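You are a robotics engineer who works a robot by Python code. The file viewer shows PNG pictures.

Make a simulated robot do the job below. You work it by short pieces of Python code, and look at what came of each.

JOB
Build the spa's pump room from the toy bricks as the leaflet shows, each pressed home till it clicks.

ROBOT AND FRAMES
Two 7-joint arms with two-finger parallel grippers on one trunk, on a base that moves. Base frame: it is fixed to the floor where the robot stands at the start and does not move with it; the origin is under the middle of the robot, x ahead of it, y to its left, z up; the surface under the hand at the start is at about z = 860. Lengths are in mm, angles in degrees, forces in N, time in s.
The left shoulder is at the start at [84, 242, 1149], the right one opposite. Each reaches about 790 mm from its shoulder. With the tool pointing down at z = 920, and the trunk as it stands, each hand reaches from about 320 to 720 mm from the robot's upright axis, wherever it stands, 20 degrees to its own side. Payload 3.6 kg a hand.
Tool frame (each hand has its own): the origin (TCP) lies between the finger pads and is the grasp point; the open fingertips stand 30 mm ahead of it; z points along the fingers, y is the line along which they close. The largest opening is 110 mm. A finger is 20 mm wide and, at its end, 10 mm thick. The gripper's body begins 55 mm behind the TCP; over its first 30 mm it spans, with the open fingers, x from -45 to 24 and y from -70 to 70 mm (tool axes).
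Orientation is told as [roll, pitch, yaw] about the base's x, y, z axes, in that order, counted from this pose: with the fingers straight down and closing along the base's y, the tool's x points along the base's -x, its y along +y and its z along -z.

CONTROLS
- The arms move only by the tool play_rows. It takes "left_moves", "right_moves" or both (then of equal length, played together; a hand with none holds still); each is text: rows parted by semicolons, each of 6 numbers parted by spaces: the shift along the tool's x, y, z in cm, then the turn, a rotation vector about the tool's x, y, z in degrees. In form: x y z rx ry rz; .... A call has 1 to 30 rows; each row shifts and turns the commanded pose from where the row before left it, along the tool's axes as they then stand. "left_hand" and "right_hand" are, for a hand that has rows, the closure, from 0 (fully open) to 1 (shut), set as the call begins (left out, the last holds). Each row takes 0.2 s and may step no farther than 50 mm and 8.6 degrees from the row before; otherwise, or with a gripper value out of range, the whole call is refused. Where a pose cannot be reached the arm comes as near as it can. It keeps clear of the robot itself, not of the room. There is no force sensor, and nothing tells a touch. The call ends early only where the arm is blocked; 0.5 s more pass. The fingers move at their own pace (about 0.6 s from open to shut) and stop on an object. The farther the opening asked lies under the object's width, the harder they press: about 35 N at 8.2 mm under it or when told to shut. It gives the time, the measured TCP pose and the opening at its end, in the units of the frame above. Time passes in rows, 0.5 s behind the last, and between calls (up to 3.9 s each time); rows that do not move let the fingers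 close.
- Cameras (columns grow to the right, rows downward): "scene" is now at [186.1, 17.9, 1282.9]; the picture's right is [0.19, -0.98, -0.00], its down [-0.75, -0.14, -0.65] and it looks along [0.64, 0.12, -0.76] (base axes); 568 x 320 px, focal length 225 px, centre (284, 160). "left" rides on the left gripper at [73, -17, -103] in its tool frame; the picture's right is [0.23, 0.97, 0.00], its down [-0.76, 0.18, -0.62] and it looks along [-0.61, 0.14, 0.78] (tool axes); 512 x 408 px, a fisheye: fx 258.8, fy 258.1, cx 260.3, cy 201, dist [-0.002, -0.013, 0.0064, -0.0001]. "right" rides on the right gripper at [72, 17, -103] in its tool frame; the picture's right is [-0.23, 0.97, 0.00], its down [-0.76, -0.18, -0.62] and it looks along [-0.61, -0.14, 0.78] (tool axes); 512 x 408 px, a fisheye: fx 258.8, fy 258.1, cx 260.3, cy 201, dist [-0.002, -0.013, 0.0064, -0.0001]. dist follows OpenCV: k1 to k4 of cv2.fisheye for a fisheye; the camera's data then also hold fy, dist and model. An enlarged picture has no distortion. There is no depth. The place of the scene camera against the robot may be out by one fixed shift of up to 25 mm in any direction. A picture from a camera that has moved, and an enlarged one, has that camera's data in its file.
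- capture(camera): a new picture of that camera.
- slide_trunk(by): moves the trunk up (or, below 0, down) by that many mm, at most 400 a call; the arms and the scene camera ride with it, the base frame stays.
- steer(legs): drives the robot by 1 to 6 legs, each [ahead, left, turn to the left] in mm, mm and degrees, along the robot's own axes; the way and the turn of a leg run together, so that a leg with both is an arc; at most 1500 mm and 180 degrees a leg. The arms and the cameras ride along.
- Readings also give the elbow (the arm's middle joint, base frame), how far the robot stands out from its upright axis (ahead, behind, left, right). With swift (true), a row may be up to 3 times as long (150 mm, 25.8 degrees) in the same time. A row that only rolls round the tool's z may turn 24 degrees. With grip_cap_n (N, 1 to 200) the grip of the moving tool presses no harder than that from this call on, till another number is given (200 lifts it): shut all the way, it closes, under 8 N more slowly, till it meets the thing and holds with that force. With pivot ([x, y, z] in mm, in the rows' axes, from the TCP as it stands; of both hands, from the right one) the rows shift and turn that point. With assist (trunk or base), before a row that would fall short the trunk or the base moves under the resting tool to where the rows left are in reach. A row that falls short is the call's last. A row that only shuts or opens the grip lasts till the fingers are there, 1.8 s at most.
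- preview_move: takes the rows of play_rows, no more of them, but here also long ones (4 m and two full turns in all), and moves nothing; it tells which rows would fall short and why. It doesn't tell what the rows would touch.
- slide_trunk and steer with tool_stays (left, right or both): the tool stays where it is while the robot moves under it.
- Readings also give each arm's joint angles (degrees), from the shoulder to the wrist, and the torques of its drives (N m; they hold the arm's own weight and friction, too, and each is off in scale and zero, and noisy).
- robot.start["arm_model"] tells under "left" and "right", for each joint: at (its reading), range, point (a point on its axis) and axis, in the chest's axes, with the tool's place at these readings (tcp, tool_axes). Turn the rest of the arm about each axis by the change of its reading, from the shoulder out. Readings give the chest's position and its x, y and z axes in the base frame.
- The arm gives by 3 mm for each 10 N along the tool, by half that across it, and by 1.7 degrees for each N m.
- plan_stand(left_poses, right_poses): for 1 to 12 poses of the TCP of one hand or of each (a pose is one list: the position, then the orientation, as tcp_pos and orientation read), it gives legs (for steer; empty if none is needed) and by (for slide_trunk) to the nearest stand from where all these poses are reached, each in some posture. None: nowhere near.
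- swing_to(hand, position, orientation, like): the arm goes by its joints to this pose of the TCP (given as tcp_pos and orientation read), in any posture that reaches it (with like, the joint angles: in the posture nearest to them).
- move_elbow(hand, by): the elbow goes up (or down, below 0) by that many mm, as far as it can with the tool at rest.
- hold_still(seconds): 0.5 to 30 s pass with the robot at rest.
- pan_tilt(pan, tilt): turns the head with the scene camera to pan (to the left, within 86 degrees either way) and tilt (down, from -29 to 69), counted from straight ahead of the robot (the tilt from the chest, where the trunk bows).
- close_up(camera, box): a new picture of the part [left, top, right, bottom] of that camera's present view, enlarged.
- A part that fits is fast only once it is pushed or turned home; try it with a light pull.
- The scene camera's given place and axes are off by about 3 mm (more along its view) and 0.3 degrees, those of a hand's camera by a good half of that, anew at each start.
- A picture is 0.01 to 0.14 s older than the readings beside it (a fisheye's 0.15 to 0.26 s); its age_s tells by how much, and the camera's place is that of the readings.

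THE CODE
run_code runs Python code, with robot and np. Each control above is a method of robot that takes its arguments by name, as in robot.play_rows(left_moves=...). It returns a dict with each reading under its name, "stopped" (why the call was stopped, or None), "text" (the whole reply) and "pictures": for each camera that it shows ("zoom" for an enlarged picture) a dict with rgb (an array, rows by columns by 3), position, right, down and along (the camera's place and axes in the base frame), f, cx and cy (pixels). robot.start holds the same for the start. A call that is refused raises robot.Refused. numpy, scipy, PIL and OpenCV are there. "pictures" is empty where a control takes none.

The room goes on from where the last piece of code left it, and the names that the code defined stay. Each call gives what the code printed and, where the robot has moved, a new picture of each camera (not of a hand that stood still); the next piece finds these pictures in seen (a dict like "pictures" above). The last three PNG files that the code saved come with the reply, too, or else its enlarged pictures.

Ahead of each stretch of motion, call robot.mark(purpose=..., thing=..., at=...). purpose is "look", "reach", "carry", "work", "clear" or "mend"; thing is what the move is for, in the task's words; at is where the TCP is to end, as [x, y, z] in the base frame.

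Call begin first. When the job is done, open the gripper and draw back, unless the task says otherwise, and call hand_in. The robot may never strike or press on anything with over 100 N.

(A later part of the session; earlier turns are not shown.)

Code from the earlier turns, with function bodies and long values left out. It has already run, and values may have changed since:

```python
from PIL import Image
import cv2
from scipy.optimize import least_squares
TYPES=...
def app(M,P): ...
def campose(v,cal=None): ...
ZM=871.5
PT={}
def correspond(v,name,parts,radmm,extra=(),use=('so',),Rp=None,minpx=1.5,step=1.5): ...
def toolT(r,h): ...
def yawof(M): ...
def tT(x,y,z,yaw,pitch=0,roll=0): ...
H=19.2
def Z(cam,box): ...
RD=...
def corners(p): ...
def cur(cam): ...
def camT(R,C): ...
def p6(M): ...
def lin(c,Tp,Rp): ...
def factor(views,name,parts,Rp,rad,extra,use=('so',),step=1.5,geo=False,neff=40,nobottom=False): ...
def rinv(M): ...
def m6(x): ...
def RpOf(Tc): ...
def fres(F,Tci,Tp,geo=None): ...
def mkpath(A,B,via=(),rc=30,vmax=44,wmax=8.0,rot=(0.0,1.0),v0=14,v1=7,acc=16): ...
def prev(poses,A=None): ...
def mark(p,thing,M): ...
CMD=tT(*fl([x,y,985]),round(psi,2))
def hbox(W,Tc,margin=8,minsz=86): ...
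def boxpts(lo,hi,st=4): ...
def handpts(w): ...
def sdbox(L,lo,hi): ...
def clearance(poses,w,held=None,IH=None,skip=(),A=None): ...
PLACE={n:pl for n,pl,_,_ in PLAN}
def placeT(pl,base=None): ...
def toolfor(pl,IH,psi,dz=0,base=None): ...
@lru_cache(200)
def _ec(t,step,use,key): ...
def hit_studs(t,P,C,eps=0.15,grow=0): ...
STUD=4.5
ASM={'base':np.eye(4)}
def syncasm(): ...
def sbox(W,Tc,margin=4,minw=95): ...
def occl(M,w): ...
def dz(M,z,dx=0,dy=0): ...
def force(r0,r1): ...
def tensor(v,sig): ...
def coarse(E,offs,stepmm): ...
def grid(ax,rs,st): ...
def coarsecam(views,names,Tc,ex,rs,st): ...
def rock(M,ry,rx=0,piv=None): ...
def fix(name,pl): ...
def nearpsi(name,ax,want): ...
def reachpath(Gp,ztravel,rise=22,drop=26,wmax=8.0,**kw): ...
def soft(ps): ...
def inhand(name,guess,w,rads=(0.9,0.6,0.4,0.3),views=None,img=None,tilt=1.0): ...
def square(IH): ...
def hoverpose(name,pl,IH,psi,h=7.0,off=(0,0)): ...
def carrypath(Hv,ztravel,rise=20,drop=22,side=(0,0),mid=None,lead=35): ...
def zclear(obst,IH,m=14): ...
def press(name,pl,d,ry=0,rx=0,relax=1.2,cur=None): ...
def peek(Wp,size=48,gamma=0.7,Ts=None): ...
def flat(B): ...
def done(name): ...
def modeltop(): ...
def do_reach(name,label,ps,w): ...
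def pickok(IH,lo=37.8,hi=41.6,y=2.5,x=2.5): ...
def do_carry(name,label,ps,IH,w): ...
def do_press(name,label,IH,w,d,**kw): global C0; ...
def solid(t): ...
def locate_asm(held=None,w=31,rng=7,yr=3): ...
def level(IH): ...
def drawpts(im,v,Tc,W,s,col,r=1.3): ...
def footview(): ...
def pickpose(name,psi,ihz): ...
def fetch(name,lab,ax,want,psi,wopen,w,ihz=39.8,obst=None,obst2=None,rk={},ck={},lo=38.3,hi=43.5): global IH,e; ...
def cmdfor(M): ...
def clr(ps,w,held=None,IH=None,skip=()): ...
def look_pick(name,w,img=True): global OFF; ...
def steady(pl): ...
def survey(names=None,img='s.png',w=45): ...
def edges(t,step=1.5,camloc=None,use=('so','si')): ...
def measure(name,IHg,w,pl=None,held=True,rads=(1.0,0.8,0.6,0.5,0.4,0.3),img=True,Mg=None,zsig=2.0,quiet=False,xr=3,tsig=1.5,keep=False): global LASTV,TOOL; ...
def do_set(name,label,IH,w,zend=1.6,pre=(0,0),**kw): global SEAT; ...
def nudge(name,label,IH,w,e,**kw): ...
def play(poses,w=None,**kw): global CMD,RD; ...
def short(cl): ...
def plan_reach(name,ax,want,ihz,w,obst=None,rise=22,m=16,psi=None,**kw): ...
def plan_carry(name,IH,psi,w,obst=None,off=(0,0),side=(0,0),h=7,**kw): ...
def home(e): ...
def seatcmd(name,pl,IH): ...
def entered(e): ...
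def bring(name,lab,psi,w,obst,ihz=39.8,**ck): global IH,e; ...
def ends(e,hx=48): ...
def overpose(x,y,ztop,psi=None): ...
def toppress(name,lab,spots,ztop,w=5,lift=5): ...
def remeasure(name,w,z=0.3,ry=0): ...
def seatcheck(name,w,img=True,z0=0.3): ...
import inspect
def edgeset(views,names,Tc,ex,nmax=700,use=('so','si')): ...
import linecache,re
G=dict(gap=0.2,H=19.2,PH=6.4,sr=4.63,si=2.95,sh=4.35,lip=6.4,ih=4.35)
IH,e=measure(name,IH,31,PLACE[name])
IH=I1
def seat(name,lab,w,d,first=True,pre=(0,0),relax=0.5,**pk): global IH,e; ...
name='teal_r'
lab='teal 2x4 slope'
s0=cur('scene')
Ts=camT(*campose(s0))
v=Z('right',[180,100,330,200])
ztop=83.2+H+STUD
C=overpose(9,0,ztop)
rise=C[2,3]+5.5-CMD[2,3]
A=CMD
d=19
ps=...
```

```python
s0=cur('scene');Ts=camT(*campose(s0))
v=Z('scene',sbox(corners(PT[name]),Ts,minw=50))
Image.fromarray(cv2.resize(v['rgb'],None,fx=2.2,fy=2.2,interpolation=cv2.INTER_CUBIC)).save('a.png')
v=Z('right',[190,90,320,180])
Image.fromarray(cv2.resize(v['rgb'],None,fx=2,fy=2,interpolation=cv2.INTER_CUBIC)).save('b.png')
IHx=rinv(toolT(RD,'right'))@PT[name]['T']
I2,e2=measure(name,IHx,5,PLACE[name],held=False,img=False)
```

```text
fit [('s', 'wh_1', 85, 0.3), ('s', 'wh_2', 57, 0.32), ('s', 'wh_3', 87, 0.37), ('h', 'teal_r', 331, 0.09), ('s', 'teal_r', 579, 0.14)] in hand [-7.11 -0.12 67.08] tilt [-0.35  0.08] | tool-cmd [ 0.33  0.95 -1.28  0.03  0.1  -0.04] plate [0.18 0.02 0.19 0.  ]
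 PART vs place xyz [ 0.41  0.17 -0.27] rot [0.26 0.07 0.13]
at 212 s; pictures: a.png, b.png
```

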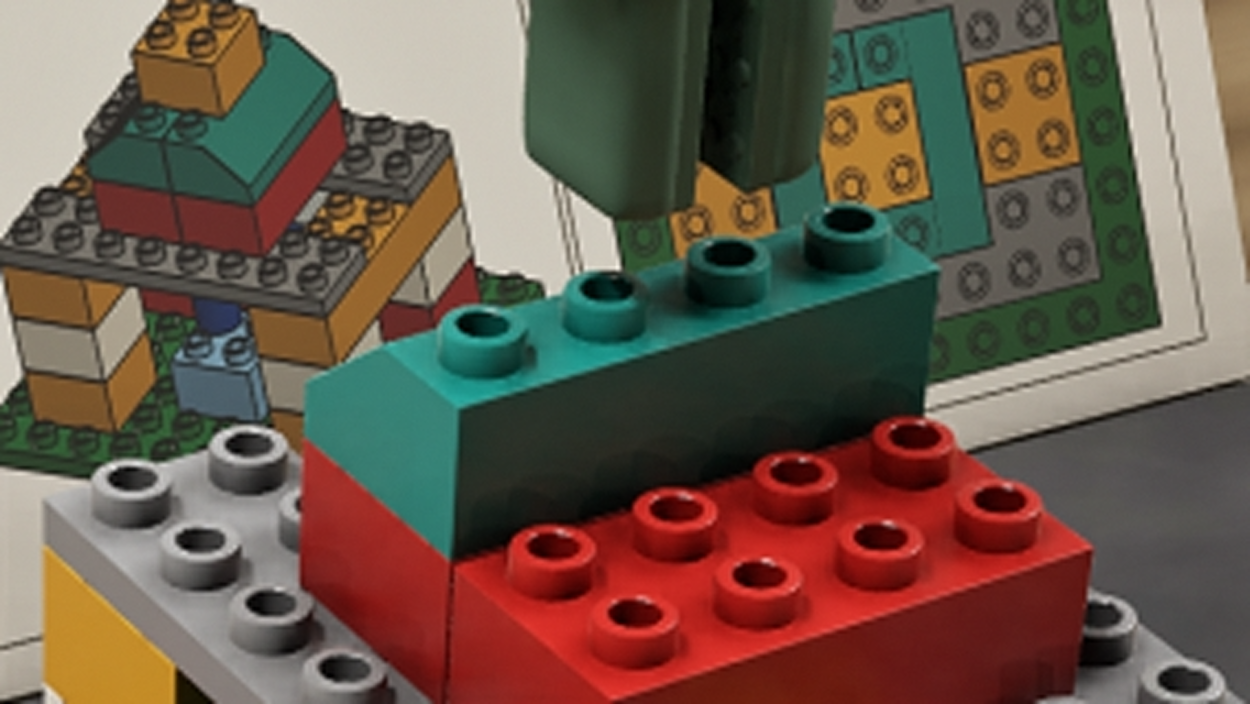

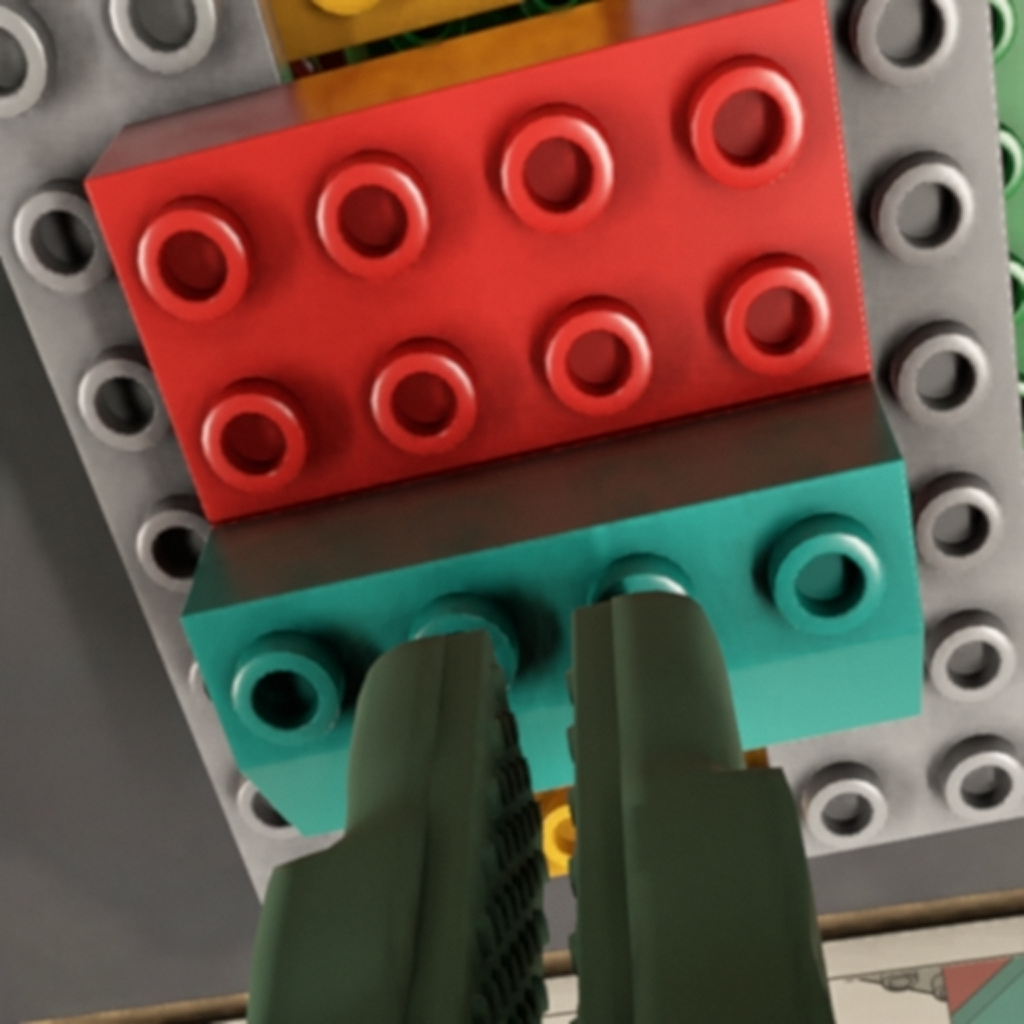

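```python
done(name)
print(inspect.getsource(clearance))
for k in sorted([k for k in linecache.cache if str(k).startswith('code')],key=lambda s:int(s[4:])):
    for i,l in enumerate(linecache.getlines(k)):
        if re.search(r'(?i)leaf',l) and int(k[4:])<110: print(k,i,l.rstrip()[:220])
ps,ok=plan_reach('teal_l','x',70,34.0,78,rise=2,m=10);print(ok)
for p in ps: print(np.round(p6(p),1))
s0=cur('scene')
for uv in [(221,134),(250,128),(280,121),(330,111)]:
    d=s0['along']+np.array(s0['right'])*(uv[0]-284)/225+np.array(s0['down'])*(uv[1]-160)/225
    p=np.array(s0['position']);print(uv,p+d*(ZM-p[2])/d[2])
```

```text
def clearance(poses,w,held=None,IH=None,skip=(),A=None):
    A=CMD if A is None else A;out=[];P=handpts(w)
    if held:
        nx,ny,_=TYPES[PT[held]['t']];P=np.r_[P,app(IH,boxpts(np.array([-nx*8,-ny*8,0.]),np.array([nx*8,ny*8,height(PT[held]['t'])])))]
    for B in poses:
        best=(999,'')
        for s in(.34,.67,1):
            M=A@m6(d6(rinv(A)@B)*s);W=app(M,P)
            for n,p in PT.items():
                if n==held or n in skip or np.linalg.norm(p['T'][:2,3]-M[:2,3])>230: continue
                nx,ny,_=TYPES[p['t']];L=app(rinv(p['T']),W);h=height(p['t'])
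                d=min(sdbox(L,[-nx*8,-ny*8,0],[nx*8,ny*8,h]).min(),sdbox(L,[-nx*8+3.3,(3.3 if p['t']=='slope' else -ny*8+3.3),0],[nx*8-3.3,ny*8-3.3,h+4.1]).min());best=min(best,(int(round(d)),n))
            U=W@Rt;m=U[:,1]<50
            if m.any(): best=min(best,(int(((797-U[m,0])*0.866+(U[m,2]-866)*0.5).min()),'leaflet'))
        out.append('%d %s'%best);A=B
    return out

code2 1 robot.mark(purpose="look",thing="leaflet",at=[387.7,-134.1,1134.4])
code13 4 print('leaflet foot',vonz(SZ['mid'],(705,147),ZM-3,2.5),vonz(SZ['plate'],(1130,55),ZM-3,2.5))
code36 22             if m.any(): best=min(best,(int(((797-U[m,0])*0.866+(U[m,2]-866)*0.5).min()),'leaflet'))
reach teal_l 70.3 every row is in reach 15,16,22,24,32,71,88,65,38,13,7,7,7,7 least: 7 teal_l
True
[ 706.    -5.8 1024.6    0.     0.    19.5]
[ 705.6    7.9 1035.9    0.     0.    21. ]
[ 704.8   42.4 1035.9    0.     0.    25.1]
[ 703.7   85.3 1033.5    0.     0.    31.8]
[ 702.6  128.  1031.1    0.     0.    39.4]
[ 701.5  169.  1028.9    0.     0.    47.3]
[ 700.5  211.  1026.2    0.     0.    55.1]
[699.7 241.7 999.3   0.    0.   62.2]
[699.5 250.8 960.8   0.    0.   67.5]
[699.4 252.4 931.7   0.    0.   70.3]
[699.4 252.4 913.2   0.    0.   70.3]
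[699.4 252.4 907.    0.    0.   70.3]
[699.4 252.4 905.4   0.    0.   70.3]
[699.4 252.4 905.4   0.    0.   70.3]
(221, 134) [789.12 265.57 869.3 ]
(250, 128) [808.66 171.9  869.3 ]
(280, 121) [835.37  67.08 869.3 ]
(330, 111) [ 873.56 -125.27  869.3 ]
at 212 s; pictures: scene
```

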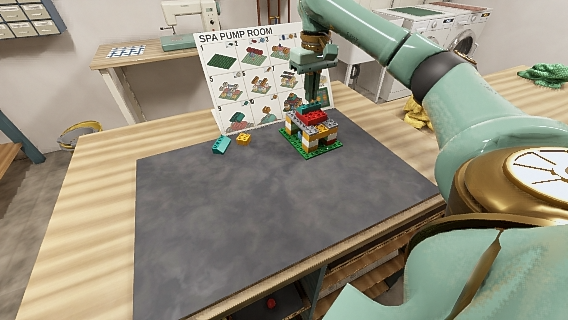

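```python
name='teal_l';lab='teal 2x4 slope'
IH=do_reach(name,lab,ps[1:],78)
if pickok(IH,32.5,38.5):
    ok=bring(name,lab,19,63,None,ihz=34.0,off=(-2,0),side=(-12,0),h=7.5);print(ok)
else: print('pick not ok')
```

```text
t 214.9 rows 13 stop None err [-0.38  0.89 -0.3 ] w 78.5
 in tool teal_l [-0.01 -0.93 36.87] tilt [ 0.2  -0.09] yaw 0.39 tool-cmd [ 0.02  2.44 -0.78] score 0.77 [('yel_f', 320, 0.09), ('teal_l', 363, 0.09)]
carry teal_l 19.5 every row is in reach 18,21,24,49,79,101,69,35,17,17,15,4,2,2,2 least: 2 teal_r
t 218.3 rows 15 stop None err [ 0.07 -0.6  -3.06] w 62.8
 fit [('s', 'wh_1', 83, 0.35), ('s', 'wh_2', 57, 0.32), ('s', 'wh_3', 87, 0.37), ('h', 'teal_l', 365, 0.1), ('s', 'teal_l', 454, 0.22)] in hand [ 0.02 -0.14 35.69] tilt [-0.    2.12] | tool-cmd [ 0.41  0.07 -2.14  0.11 -0.03  0.05] plate [ 0.12 -0.1   0.23  0.04]
 PART vs place xyz [-1.62 -0.52  9.93] rot [-0.16  1.99 -0.01]
True
at 218 s; pictures: scene, right, p.png, m.png
```

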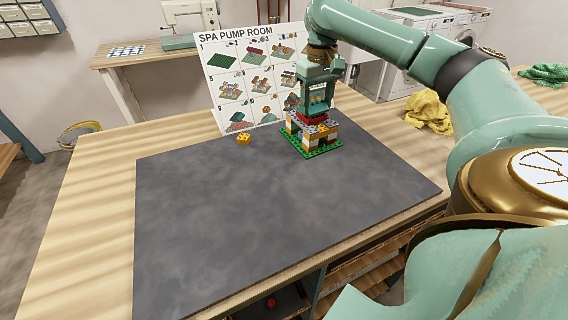

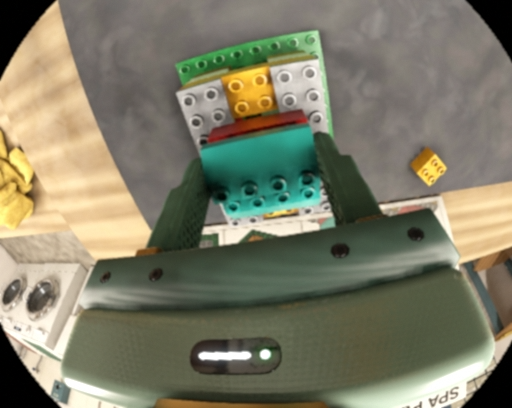

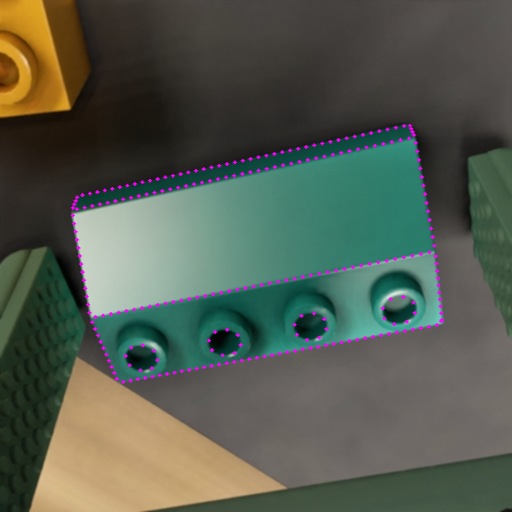

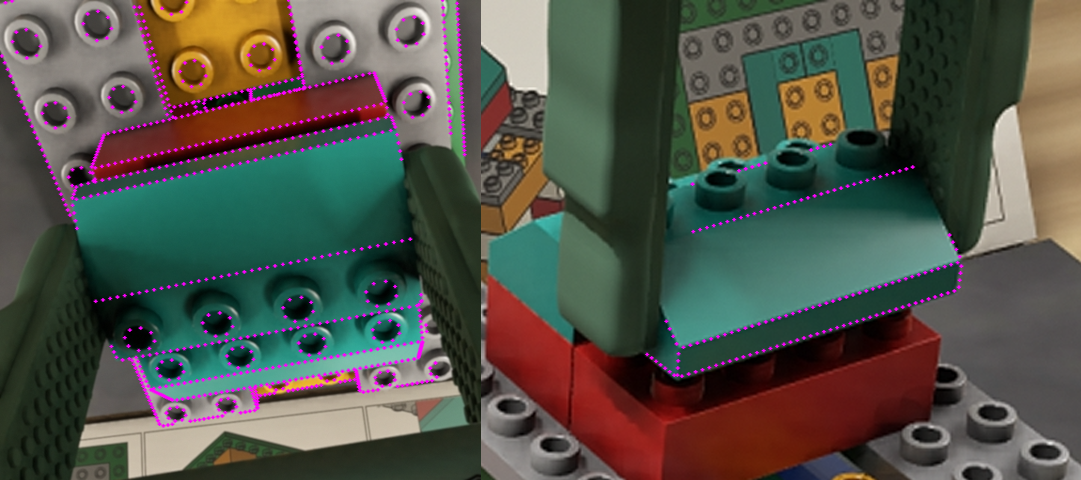

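```python
for lip in (5.6,6.0,6.4,6.8,7.2):
    G['lip']=lip
    for f_ in ('edges','_edges0','_edges1','planes','hull'):
        if f_ in globals() and hasattr(globals()[f_],'cache_clear'): globals()[f_].cache_clear()
    print('lip',lip)
    I1,e1=measure(name,square(IH),63,PLACE[name],img=False)
G['lip']=6.4
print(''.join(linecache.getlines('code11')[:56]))
```

```text
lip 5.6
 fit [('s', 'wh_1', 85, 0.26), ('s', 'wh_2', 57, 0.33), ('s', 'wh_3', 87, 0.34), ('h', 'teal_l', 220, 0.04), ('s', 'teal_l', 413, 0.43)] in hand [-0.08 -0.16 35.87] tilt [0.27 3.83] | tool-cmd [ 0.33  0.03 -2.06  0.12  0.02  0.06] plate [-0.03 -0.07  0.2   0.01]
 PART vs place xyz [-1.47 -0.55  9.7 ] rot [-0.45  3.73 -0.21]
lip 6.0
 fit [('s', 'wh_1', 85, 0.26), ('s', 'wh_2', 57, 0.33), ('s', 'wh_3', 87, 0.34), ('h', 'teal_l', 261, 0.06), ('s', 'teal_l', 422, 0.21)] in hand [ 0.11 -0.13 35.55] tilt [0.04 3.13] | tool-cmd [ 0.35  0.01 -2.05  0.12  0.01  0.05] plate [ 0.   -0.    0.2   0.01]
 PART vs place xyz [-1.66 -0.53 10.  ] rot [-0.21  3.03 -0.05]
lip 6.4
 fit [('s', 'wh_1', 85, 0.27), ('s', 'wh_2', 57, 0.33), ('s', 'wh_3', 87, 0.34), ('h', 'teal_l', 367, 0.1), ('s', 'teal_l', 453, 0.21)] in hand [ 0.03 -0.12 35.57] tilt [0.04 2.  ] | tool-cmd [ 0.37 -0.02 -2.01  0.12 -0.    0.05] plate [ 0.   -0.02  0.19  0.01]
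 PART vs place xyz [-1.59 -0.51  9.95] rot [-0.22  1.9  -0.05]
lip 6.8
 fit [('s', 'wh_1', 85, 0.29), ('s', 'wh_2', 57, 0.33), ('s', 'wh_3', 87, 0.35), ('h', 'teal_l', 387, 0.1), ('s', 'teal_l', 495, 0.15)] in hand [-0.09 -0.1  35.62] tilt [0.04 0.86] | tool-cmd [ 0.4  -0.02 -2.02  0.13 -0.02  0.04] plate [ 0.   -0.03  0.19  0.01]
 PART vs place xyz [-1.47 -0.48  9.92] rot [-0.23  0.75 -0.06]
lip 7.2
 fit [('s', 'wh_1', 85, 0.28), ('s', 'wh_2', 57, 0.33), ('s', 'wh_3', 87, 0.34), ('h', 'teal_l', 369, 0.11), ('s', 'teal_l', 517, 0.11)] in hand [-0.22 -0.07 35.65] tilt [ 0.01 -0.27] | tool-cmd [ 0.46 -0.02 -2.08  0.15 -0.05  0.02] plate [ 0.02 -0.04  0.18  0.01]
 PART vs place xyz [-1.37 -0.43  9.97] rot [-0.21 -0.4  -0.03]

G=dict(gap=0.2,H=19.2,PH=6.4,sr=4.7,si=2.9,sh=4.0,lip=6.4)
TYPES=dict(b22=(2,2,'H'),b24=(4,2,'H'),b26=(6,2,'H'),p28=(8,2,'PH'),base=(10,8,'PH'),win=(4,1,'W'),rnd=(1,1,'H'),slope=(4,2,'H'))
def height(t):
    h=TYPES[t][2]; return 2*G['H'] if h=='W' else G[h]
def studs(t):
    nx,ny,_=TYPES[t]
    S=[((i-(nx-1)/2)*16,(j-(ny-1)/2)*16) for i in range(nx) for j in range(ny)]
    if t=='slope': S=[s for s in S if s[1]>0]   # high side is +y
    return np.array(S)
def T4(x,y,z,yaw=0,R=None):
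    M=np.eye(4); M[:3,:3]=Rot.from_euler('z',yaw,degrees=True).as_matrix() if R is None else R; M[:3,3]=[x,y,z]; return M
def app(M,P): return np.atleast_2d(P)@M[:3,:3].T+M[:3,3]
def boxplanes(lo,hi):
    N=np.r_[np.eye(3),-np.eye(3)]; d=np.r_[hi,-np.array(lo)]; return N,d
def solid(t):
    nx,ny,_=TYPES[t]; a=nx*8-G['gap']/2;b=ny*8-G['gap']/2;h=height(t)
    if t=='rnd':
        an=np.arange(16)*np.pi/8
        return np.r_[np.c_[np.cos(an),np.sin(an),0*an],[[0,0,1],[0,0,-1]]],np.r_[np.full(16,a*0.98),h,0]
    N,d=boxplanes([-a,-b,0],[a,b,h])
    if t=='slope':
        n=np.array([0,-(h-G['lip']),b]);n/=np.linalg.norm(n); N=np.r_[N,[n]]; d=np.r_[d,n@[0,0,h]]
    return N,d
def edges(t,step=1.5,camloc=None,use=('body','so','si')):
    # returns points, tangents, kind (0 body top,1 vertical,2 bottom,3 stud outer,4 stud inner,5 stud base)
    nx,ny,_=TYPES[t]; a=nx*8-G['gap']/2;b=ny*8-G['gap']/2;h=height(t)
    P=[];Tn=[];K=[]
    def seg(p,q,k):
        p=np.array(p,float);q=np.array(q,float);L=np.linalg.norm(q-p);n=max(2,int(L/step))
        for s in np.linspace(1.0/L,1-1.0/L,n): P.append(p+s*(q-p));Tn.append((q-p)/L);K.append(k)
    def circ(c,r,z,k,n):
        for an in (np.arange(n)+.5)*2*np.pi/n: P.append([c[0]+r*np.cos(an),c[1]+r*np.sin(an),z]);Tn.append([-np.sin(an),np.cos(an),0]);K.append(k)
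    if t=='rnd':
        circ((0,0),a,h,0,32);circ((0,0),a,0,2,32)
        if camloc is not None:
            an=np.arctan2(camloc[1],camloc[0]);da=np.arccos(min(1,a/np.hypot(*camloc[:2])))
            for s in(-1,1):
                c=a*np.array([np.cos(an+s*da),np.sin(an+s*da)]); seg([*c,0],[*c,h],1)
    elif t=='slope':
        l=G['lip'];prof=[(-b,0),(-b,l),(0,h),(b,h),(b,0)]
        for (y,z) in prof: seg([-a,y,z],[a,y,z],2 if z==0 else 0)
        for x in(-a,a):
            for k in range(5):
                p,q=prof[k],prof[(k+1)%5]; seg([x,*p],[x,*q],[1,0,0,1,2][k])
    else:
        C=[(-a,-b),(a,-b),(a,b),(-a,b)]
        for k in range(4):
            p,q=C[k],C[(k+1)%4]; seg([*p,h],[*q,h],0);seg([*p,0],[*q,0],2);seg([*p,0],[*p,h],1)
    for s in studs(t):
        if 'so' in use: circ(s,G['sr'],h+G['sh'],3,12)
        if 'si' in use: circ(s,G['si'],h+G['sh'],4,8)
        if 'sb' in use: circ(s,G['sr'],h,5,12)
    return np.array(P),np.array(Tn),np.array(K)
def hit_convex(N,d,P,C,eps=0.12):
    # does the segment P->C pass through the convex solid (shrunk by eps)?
at 218 s; pictures: 1127_zoom.png, 1128_zoom.png, 1129_zoom.png
```

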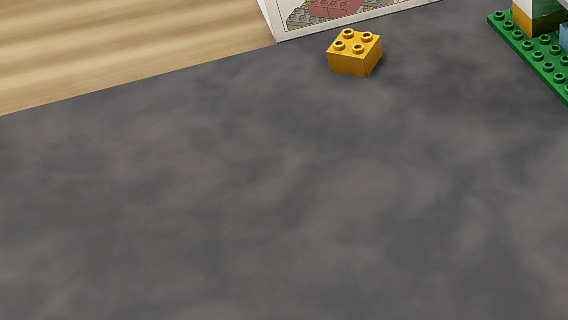

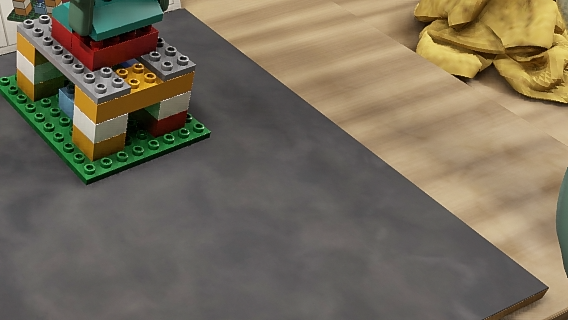

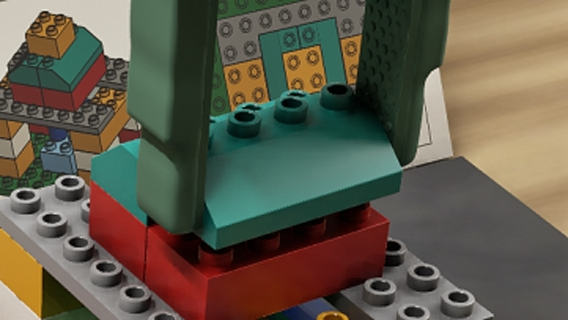

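```python
G['lip']=7.1
IH,e=measure(name,square(IH),63,PLACE[name],img=False)
seat(name,lab,63,19,pre=(-0.6,0),relax=1.2);print(e)
```

```text
fit [('s', 'wh_2', 57, 0.32), ('s', 'wh_3', 87, 0.35), ('h', 'teal_l', 375, 0.1), ('s', 'teal_l', 516, 0.12)] in hand [-0.19 -0.08 35.64] tilt [ 0.02 -0.02] | tool-cmd [ 0.43 -0.06 -2.07  0.16 -0.04  0.04] plate [-0.01 -0.06  0.17 -0.01]
 PART vs place xyz [-1.4  -0.45  9.97] rot [-0.22 -0.15 -0.03]
t 219.2 rows 4 stop None err [-0.76 -0.12 -2.82] w 62.8
 fit [('s', 'wh_1', 98, 0.28), ('s', 'wh_2', 57, 0.34), ('s', 'wh_3', 87, 0.34), ('h', 'teal_l', 351, 0.11), ('s', 'teal_l', 470, 0.24)] in hand [-0.31 -0.15 35.69] tilt [ 0.09 -0.73] | tool-cmd [ 0.55 -0.47 -3.17  0.38 -0.2  -0.01] plate [0.16 0.   0.09 0.02]
 PART vs place xyz [ 0.12 -0.68  4.05] rot [-0.34 -0.94 -0.06]
t 220.0 rows 3 stop None err [-0.53 -0.58 -2.15] w 62.8
 fit [('s', 'wh_1', 99, 0.32), ('s', 'wh_2', 58, 0.35), ('s', 'wh_3', 87, 0.33), ('s', 'y6_m', 231, 0.25), ('h', 'teal_l', 381, 0.09), ('s', 'teal_l', 513, 0.12)] in hand [ 0.09 -0.18 35.6 ] tilt [0.12 1.06] | tool-cmd [-0.12 -0.28 -1.11  0.34  0.03  0.16] plate [-0.3   0.3   0.18 -0.16]
 PART vs place xyz [ 0.13 -0.07  2.71] rot [-0.38  0.91  0.06]
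t 222.1 rows 8 stop None err [ 0.01  0.25 -0.65] w 62.8
 fit [('s', 'wh_1', 108, 0.29), ('s', 'wh_2', 58, 0.37), ('s', 'wh_3', 87, 0.39), ('h', 'teal_l', 374, 0.06), ('s', 'teal_l', 500, 0.11)] in hand [ 0.19  0.13 32.84] tilt [0.06 0.7 ] | tool-cmd [-0.48  0.87  0.87  0.09 -0.18  0.2 ] plate [-0.16  1.28  0.29  0.08]
 PART vs place xyz [0.13 0.26 0.49] rot [-0.03 -0.01  0.03]
 highest corner 0.51
NOT HOME
[ 0.13  0.26  0.49 -0.03 -0.01  0.03]
at 222 s; pictures: scene, right, m.png
```

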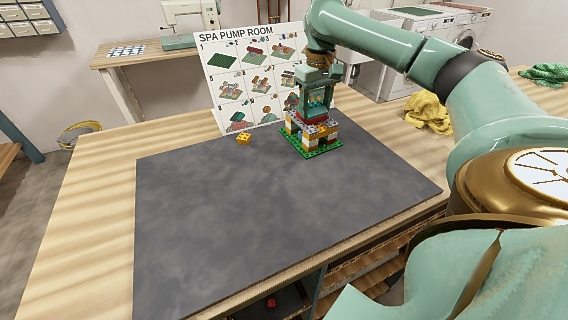

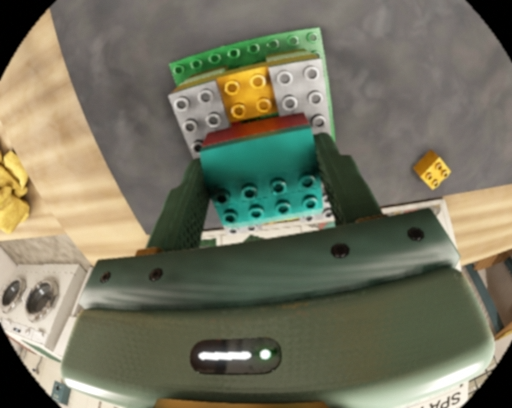

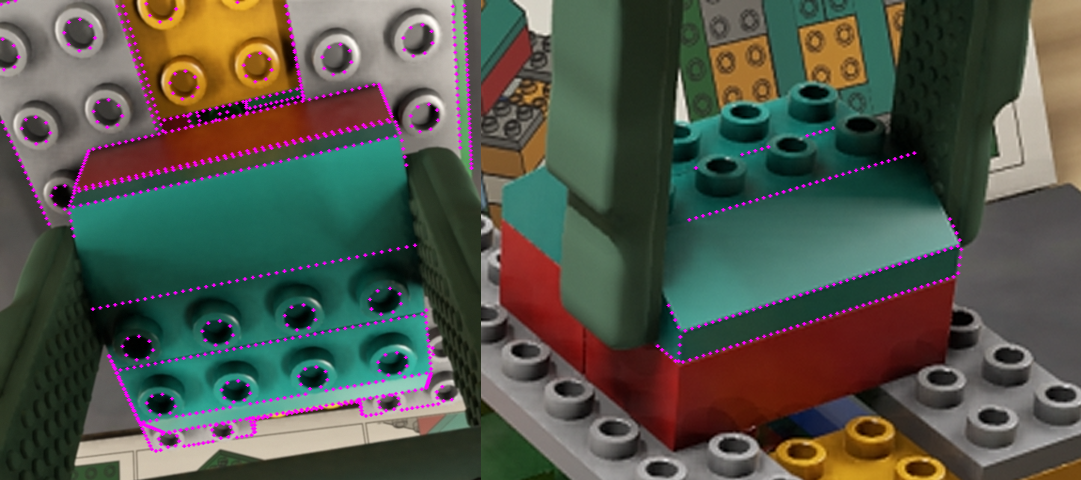

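```python
C=overpose(-10,0,ztop);rise=C[2,3]+6.0-CMD[2,3];print(rise)
ps=[CMD,dz(CMD,rise*0.55),dz(CMD,rise)];print(clr(ps,74))
mark('clear',lab,ps[-1]);play(ps,w=74)
A=CMD;d=19
ps=[dz(C,6.0,-2.5,0),dz(C,4.3),dz(C,-0.2),dz(C,-d*0.45),dz(C,-d*0.8),dz(C,-d),dz(C,-d),dz(C,-d*0.4),dz(C,6),dz(C,9)]
print(prev(ps))
mark('work',lab,C);play(ps,w=5)
e3=seatcheck(name,5,img=False)
s0=cur('scene');Ts=camT(*campose(s0))
v=Z('scene',sbox(corners(PT[name]),Ts,minw=55))
Image.fromarray(cv2.resize(v['rgb'],None,fx=2.2,fy=2.2,interpolation=cv2.INTER_CUBIC)).save('a.png')
v=Z('right',[190,100,330,220])
Image.fromarray(cv2.resize(v['rgb'],None,fx=2,fy=2,interpolation=cv2.INTER_CUBIC)).save('b.png')
IHx=rinv(toolT(RD,'right'))@PT[name]['T']
I2,e2=measure(name,IHx,5,PLACE[name],held=False,img=False)
```

```text
28.05807840858529
['5 teal_l', '5 teal_l', '6 teal_l']
t 223.3 rows 3 stop None err [-0.9   0.07 -0.3 ] w 73.8
every row is in reach
t 225.8 rows 10 stop None err [-0.39 -0.58 -1.1 ] w 5.4
 SEAT z -0.07 rx -0.16 ry 0.93 [(786, 0.09)]
 fit [('s', 'wh_1', 105, 0.28), ('s', 'wh_2', 57, 0.37), ('s', 'wh_3', 87, 0.37), ('h', 'teal_l', 379, 0.08), ('s', 'teal_l', 777, 0.09)] in hand [ 6.85  1.58 64.95] tilt [0.05 1.06] | tool-cmd [ 0.76 -0.54  0.61 -0.07 -0.13  0.03] plate [-0.45  0.36  0.11  0.22]
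 PART vs place xyz [-0.16  0.18 -0.04] rot [-0.02  0.72  0.16]
at 226 s; pictures: scene, right, a.png, b.png
```

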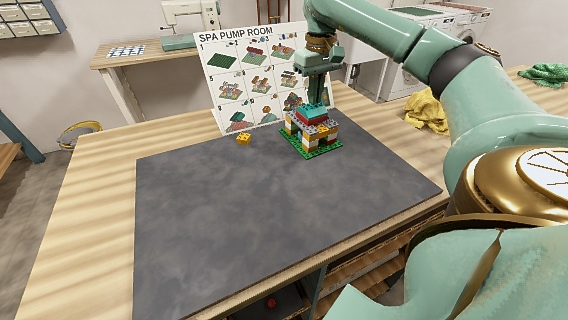

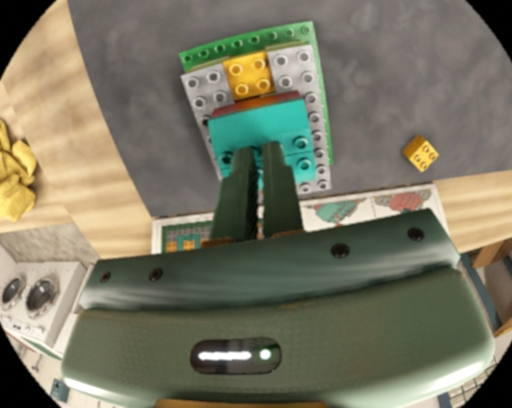

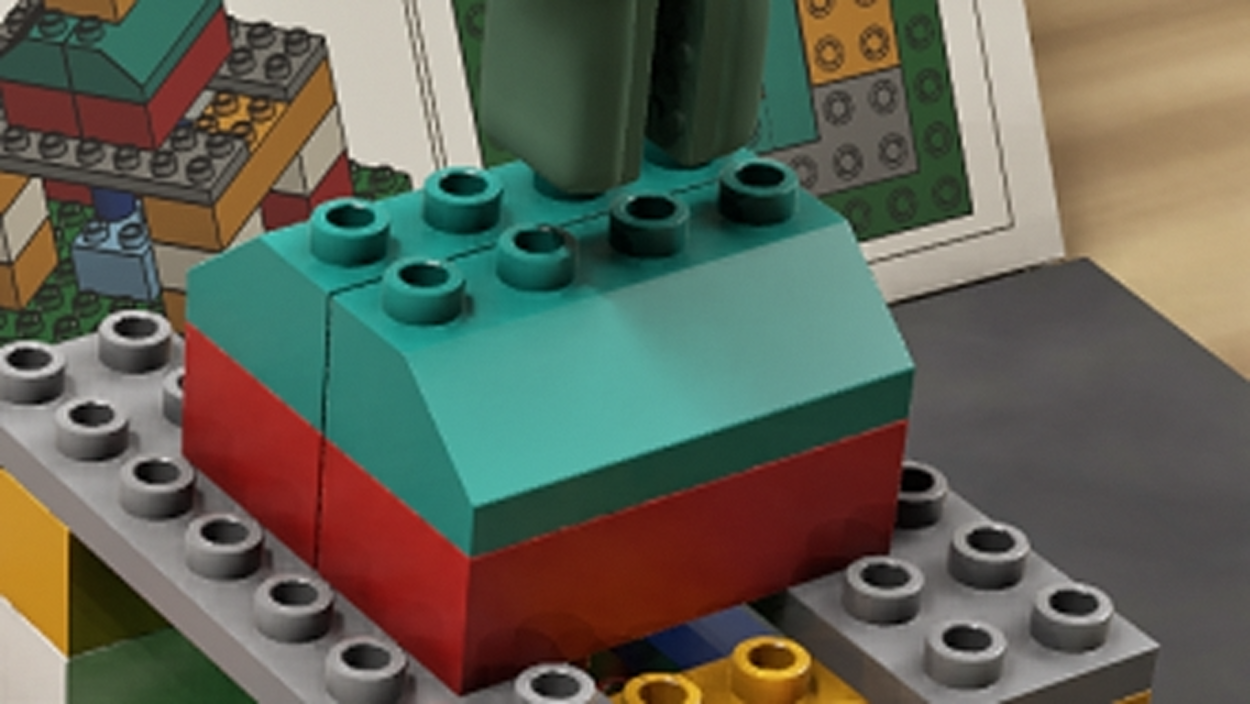

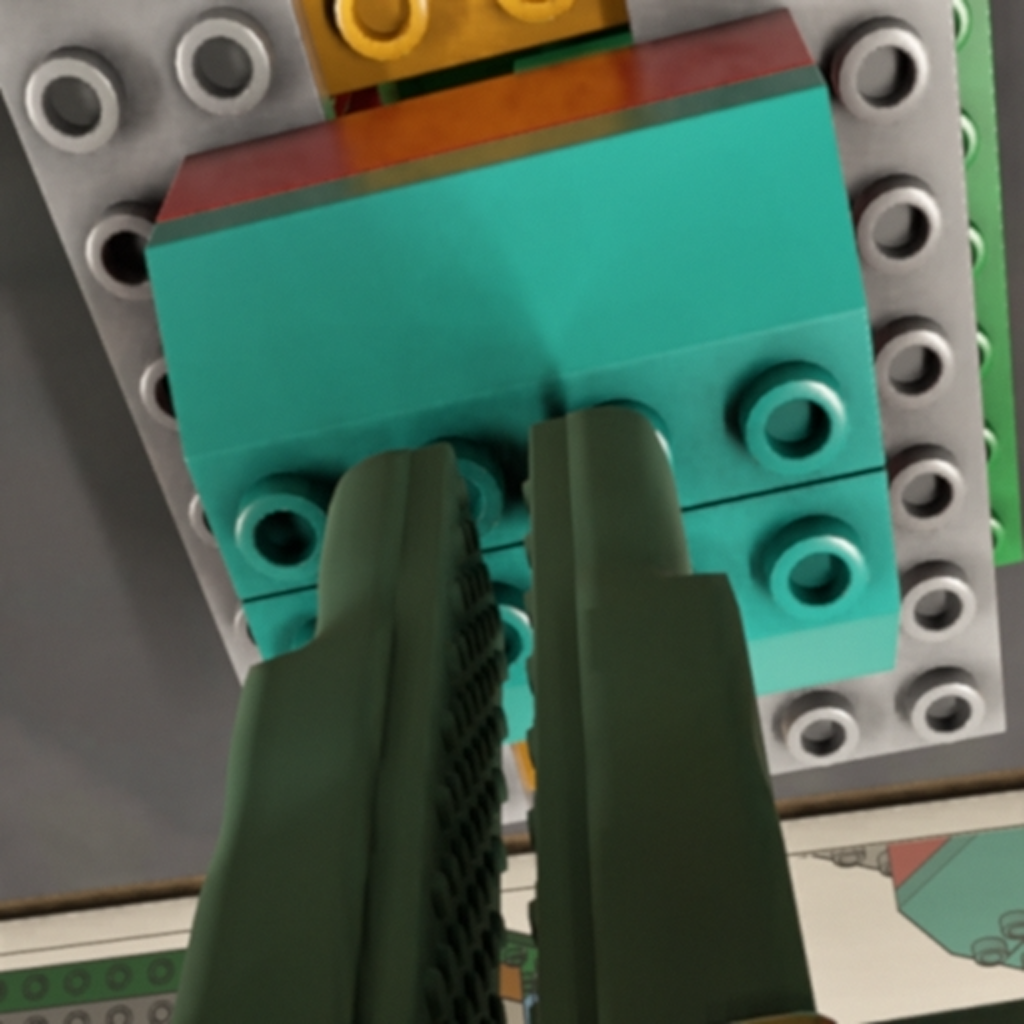

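```python
done(name)
def edgez(names,w=5,minw=95):
    M0=toolT(RD,'right');ex=occl(M0,w+2)+[(M0,[50,-15,-140],[110,50,-80])];s0=cur('scene');Ts=camT(*campose(s0));PT['base']['T']=flat(PT['base']['T']);syncasm()
    Wa=np.concatenate([corners(PT[n]) for n in ASM]);Vs=[Z('scene',sbox(Wa,Ts,minw=minw))]
    Ts=coarsecam(Vs[:1],list(ASM),Ts,ex,(7,7,0),(0.5,0.5,2))
    for rad in(1.2,0.8,0.5,0.4):
        Fs=[F for n in ASM for F in [factor(Vs,n,PT,RpOf(Ts),rad,ex,step=1,nobottom=(n=='base'))] if F and F['n']>12];T0=Ts
        s=least_squares(lambda x:np.r_[np.concatenate([fres(F,rinv(T0@m6(x)),PT[F['name']]['T']) for F in Fs]),x/[5,5,3,.2,.2,.2]],np.zeros(6));Ts=T0@m6(s.x)
    B=PT['base']['T']
    for n in names:
        c=correspond(Vs[0],n,PT,0.9,ex,Rp=RpOf(Ts),step=0.5)
        if not c or not len(c['w']): continue
        r,g=lin(c,PT[n]['T'],RpOf(Ts))
        if n==names[0]: print(c.keys())
        yield n,c,r,g,Ts,Vs
```

```text
at 226 s; pictures: none, as the robot has not moved
```

```python
def edgereport(names,w=5):
    for n,c,r,g,Ts,Vs in edgez(names,w):
        P=c['P'];K=c['K'];out=[]
        Lp=app(ASM[n],P)
        Tn={}
        for i in range(len(P)):
            if K[i] in(0,2) and abs(g[i,2])>0.3*c['pxmm']:
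                nx,ny,_=TYPES[PT[n]['t']]
                onx=abs(abs(P[i,0])-nx*8)<0.4
                ax=int(np.argmax(abs(ASM[n][:2,0]))) if onx else int(np.argmax(abs(ASM[n][:2,1])))
                if PT[n]['t']=='slope' and onx and K[i]==0: continue
                Tn.setdefault(('xy'[ax],int(round(Lp[i,ax])),int(round(P[i,2]))),[]).append(-r[i]/g[i,2])
        print(n,' '.join('%s=%d,h%d: %.2f(%d)'%(*k,np.median(v),len(v)) for k,v in sorted(Tn.items()) if len(v)>8))
    return Vs
Vs=edgereport(['y6_m','gr_l','gr_r','red_fr','red_n2','teal_r','teal_l'])
Image.fromarray(cv2.resize(Vs[0]['rgb'],None,fx=2.2,fy=2.2,interpolation=cv2.INTER_CUBIC)).save('a.png')
```

```text
dict_keys(['v', 'name', 'P', 'K', 'q', 'n', 'w', 'pxmm', 'tot'])
y6_m x=-64,h0: 0.19(191) x=-64,h19: -0.38(191) x=-32,h19: -0.03(26) y=48,h0: 0.31(63) y=48,h19: -0.30(63)
gr_l x=-64,h0: 0.35(63) x=-64,h6: -0.01(63) x=64,h6: 0.03(29) y=16,h6: 0.03(54) y=48,h0: -0.21(253) y=48,h6: -0.14(255)
gr_r x=-64,h0: 0.32(63) x=-64,h6: -0.08(63) y=-48,h6: -0.04(62) y=-16,h0: -0.04(69) y=-16,h6: 0.00(64)
red_fr y=32,h0: 0.06(63) y=32,h19: 0.14(63)
red_n2 x=-32,h0: 0.11(102) x=-32,h19: -0.02(127) y=32,h0: 0.08(63) y=32,h19: 0.18(63)
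teal_r x=0,h19: -0.41(62) x=16,h19: 0.36(40) y=32,h0: -0.33(63)
teal_l x=-32,h0: 0.36(127) x=-32,h7: 0.15(127) x=-16,h19: 0.16(127) x=0,h19: -0.37(62) y=32,h0: -0.30(63)
at 226 s; pictures: a.png
```

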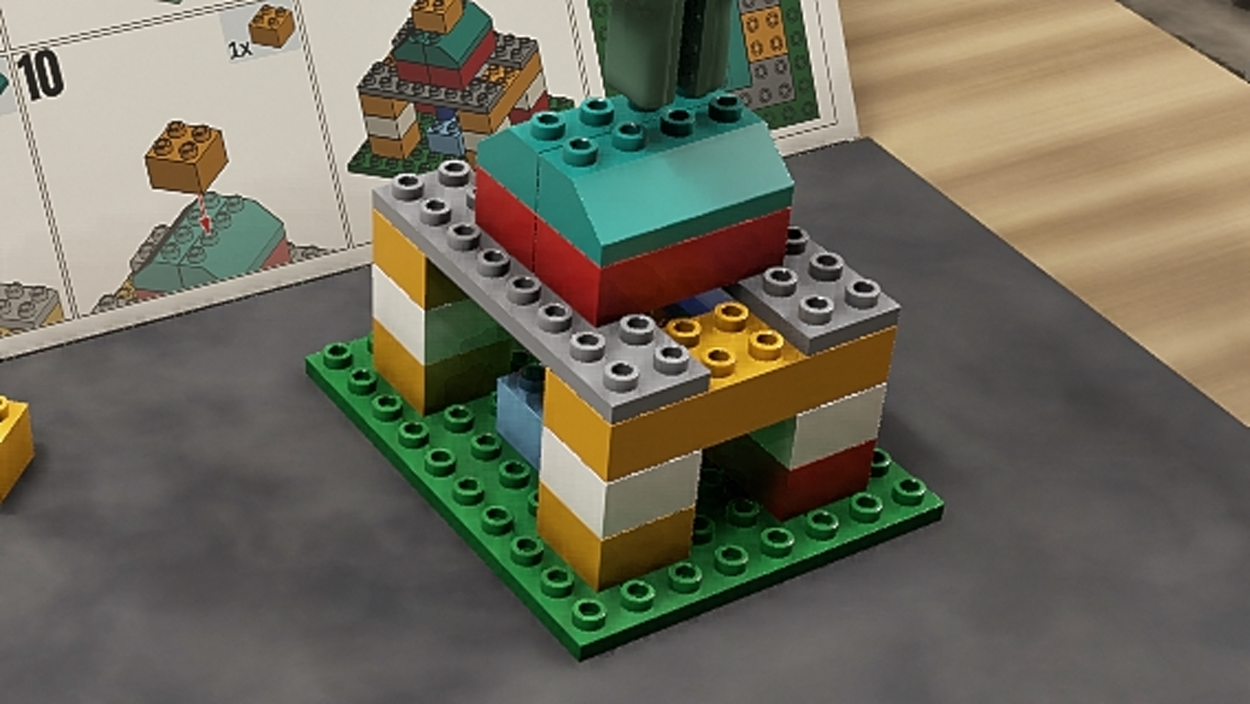

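```python
for want in(64,-26):
    ps,ok=plan_reach('yel_f','y' ,want,39.3,48,rise=2,m=10,psi=yawof(PT['yel_f']['T'])+(180 if want>0 else 90));print(ok,len(ps));print(clr(ps,48))
```

```text
reach yel_f 64.0 every row is in reach 11,15,22,21,31,64,76,41,16,8,8,8,8 least: 8 yel_f
True 13
['11 teal_l', '15 teal_l', '22 teal_l', '21 teal_r', '31 teal_r', '64 teal_r', '76 yel_f', '41 yel_f', '16 yel_f', '8 yel_f', '8 yel_f', '8 yel_f', '8 yel_f']
reach yel_f -26.0 every row is in reach 11,15,22,20,31,61,77,41,16,8,8,8,8 least: 8 yel_f
True 13
['11 teal_l', '15 teal_l', '22 teal_l', '20 teal_r', '31 teal_r', '61 teal_r', '77 yel_f', '41 yel_f', '16 yel_f', '8 yel_f', '8 yel_f', '8 yel_f', '8 yel_f']
at 226 s; pictures: scene
```

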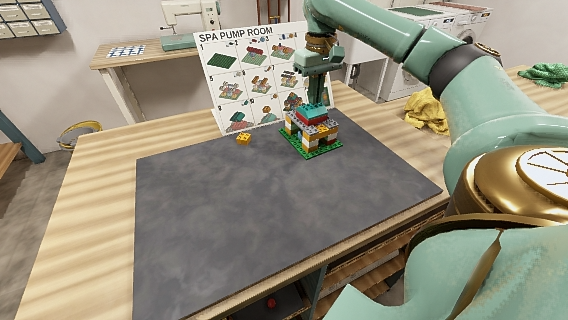

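```python
name='yel_f';lab='yellow 2x2 brick'
ps,ok=plan_reach(name,'y',64,39.3,48,rise=2,m=10,psi=yawof(PT['yel_f']['T'])+180)
IH=do_reach(name,lab,ps[1:],48)
if pickok(IH,38.3,43.5):
    ok=bring(name,lab,19,31,None,ihz=39.6,h=7.5);print(ok)
else: print('pick not ok')
```

```text
reach yel_f 64.0 every row is in reach 11,15,22,21,31,64,76,41,16,8,8,8,8 least: 8 yel_f
t 228.2 rows 12 stop None err [-0.15  0.57  0.5 ] w 48.3
 in tool yel_f [-0.49  0.75 43.21] tilt [-0.05  0.08] yaw 0.47 tool-cmd [-0.01  1.03 -1.81] score 0.71 [('yel_n', 57, 0.26), ('wh_1', 16, 0.06), ('yel_f', 317, 0.05)]
carry yel_f 19.7 every row is in reach 33,36,47,65,88,79,49,31,31,26,10,5,3,3 least: 3 teal_l
t 231.6 rows 14 stop None err [-1.14  0.06  1.11] w 30.2
 fit [('h', 'red_fl', 60, 0.36), ('h', 'yel_r', 43, 0.41), ('h', 'yel_f', 268, 0.02), ('s', 'yel_f', 322, 0.09), ('s', 'wh_1', 71, 0.34), ('s', 'wh_2', 57, 0.33), ('s', 'wh_3', 87, 0.37)] in hand [ 0.49  0.09 40.44] tilt [-0.12  0.45] | tool-cmd [-0.58  0.14  0.64 -0.03  0.04 -0.11] plate [-0.19  0.2   0.04  0.03]
 PART vs place xyz [ 0.43 -0.46  8.59] rot [ 0.09  0.29 -0.1 ]
True
at 232 s; pictures: scene, right, p.png, m.png
```

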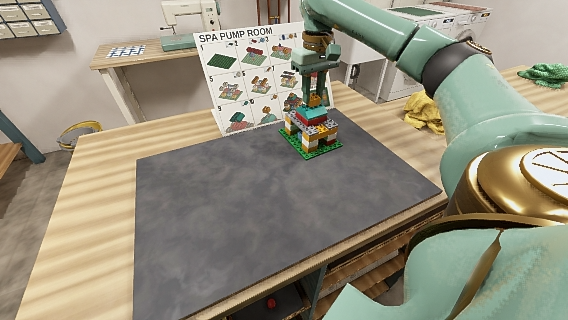

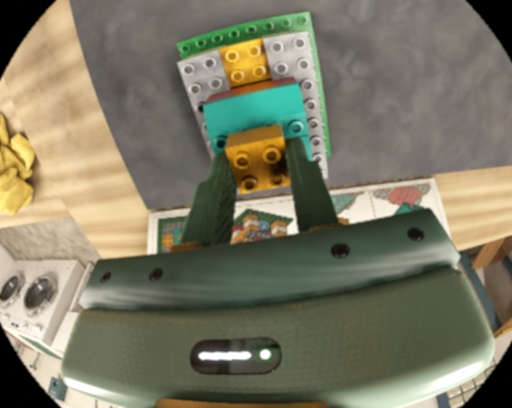

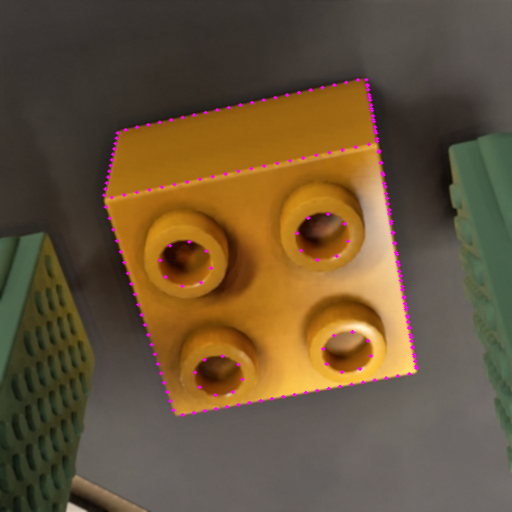

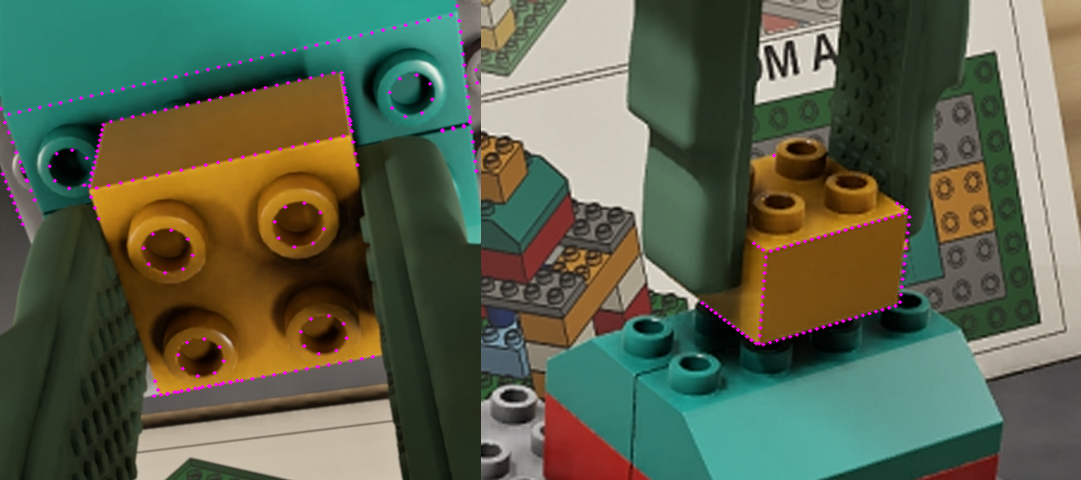

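```python
seat(name,lab,31,13,relax=0.8);print(e)
e3=seatcheck(name,31,img=False)
```

```text
t 232.6 rows 4 stop None err [-2.09  0.24 -3.58] w 30.2
 fit [('h', 'yel_f', 269, 0.03), ('s', 'yel_f', 325, 0.08), ('s', 'wh_1', 71, 0.31), ('s', 'wh_2', 57, 0.34), ('s', 'wh_3', 87, 0.4)] in hand [ 0.51  0.07 40.5 ] tilt [-0.16  0.46] | tool-cmd [-0.26  0.56 -1.38  0.1   0.01 -0.06] plate [0.26 0.07 0.22 0.01]
 PART vs place xyz [-0.22  0.26  3.36] rot [-0.11 -0.19 -0.03]
t 234.2 rows 7 stop None err [-1.33 -0.66 -2.06] w 30.2
 fit [('h', 'yel_f', 267, 0.05), ('s', 'yel_f', 314, 0.07), ('s', 'wh_1', 71, 0.31), ('s', 'wh_2', 57, 0.34), ('s', 'wh_3', 87, 0.38), ('s', 'teal_r', 117, 0.26)] in hand [ 0.6   0.1  40.06] tilt [-0.25  0.67] | tool-cmd [-0.31  0.21 -0.39 -0.03 -0.29  0.1 ] plate [-0.07 -0.15  0.19 -0.07]
 PART vs place xyz [-0.16  0.25  0.06] rot [ 0.07 -0.38  0.02]
 highest corner 0.19
HOME
[-0.16  0.25  0.06  0.07 -0.38  0.02]
 SEAT z -0.20 rx -0.34 ry 0.30 [(365, 0.07)]
at 234 s; pictures: scene, right, m.png
```

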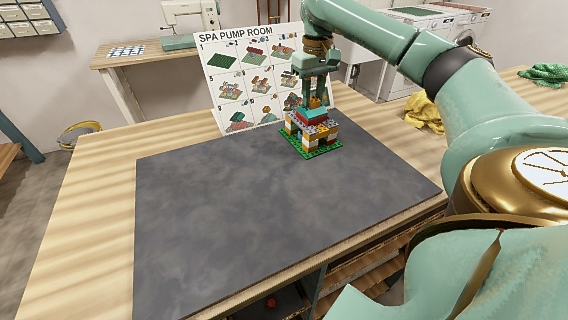

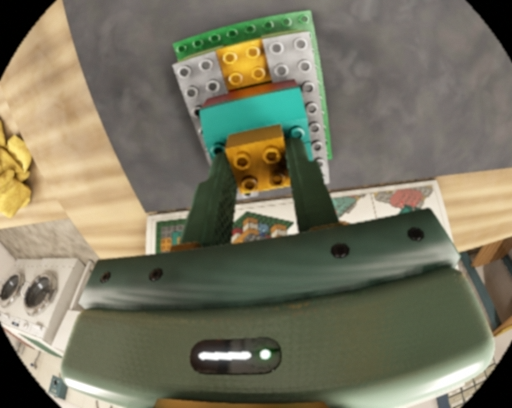

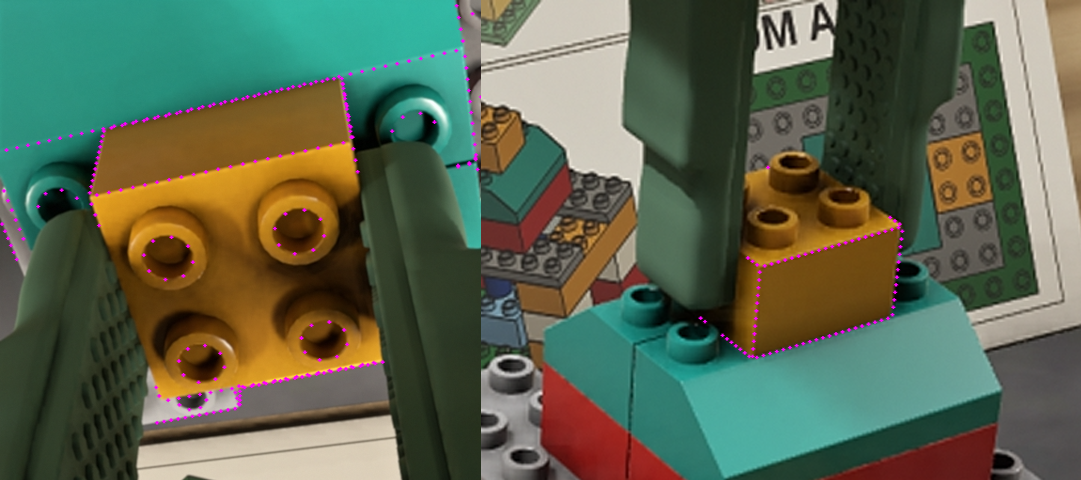

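```python
done(name)
s0=cur('scene');Ts=camT(*campose(s0))
v=Z('scene',sbox(corners(PT[name]),Ts,minw=50))
Image.fromarray(cv2.resize(v['rgb'],None,fx=2.2,fy=2.2,interpolation=cv2.INTER_CUBIC)).save('a.png')
p=CMD[:3,3];End=tT(590,-170,1090,19)
ps=[CMD]+soft(mkpath(CMD,End,via=[[p[0],p[1],p[2]+62]],rc=[(30,50)],v0=12,v1=8))
print(prev(ps),clr(ps,60))
for q in ps: print(np.round(p6(q),1))
```

```text
every row is in reach ['4 teal_l', '11 teal_l', '22 yel_f', '40 yel_f', '56 yel_f', '78 yel_f', '104 teal_l', '124 teal_l', '138 teal_l', '144 teal_l']
[ 695.3   -7.  1018.    -0.1   -0.5   19.8]
[ 695.3   -7.  1036.5   -0.1   -0.5   19.8]
[ 691.9  -12.3 1067.8   -0.1   -0.4   19.7]
[ 671.4  -44.1 1082.2   -0.1   -0.3   19.5]
[ 648.8  -79.  1084.4   -0.1   -0.2   19.3]
[ 626.7 -113.2 1086.5   -0.    -0.1   19.2]
[ 609.  -140.5 1088.2   -0.    -0.1   19.1]
[ 596.8 -159.5 1089.4   -0.    -0.    19. ]
[ 591.4 -167.9 1089.9   -0.    -0.    19. ]
[ 590. -170. 1090.    0.    0.   19.]
at 234 s; pictures: scene, a.png
```

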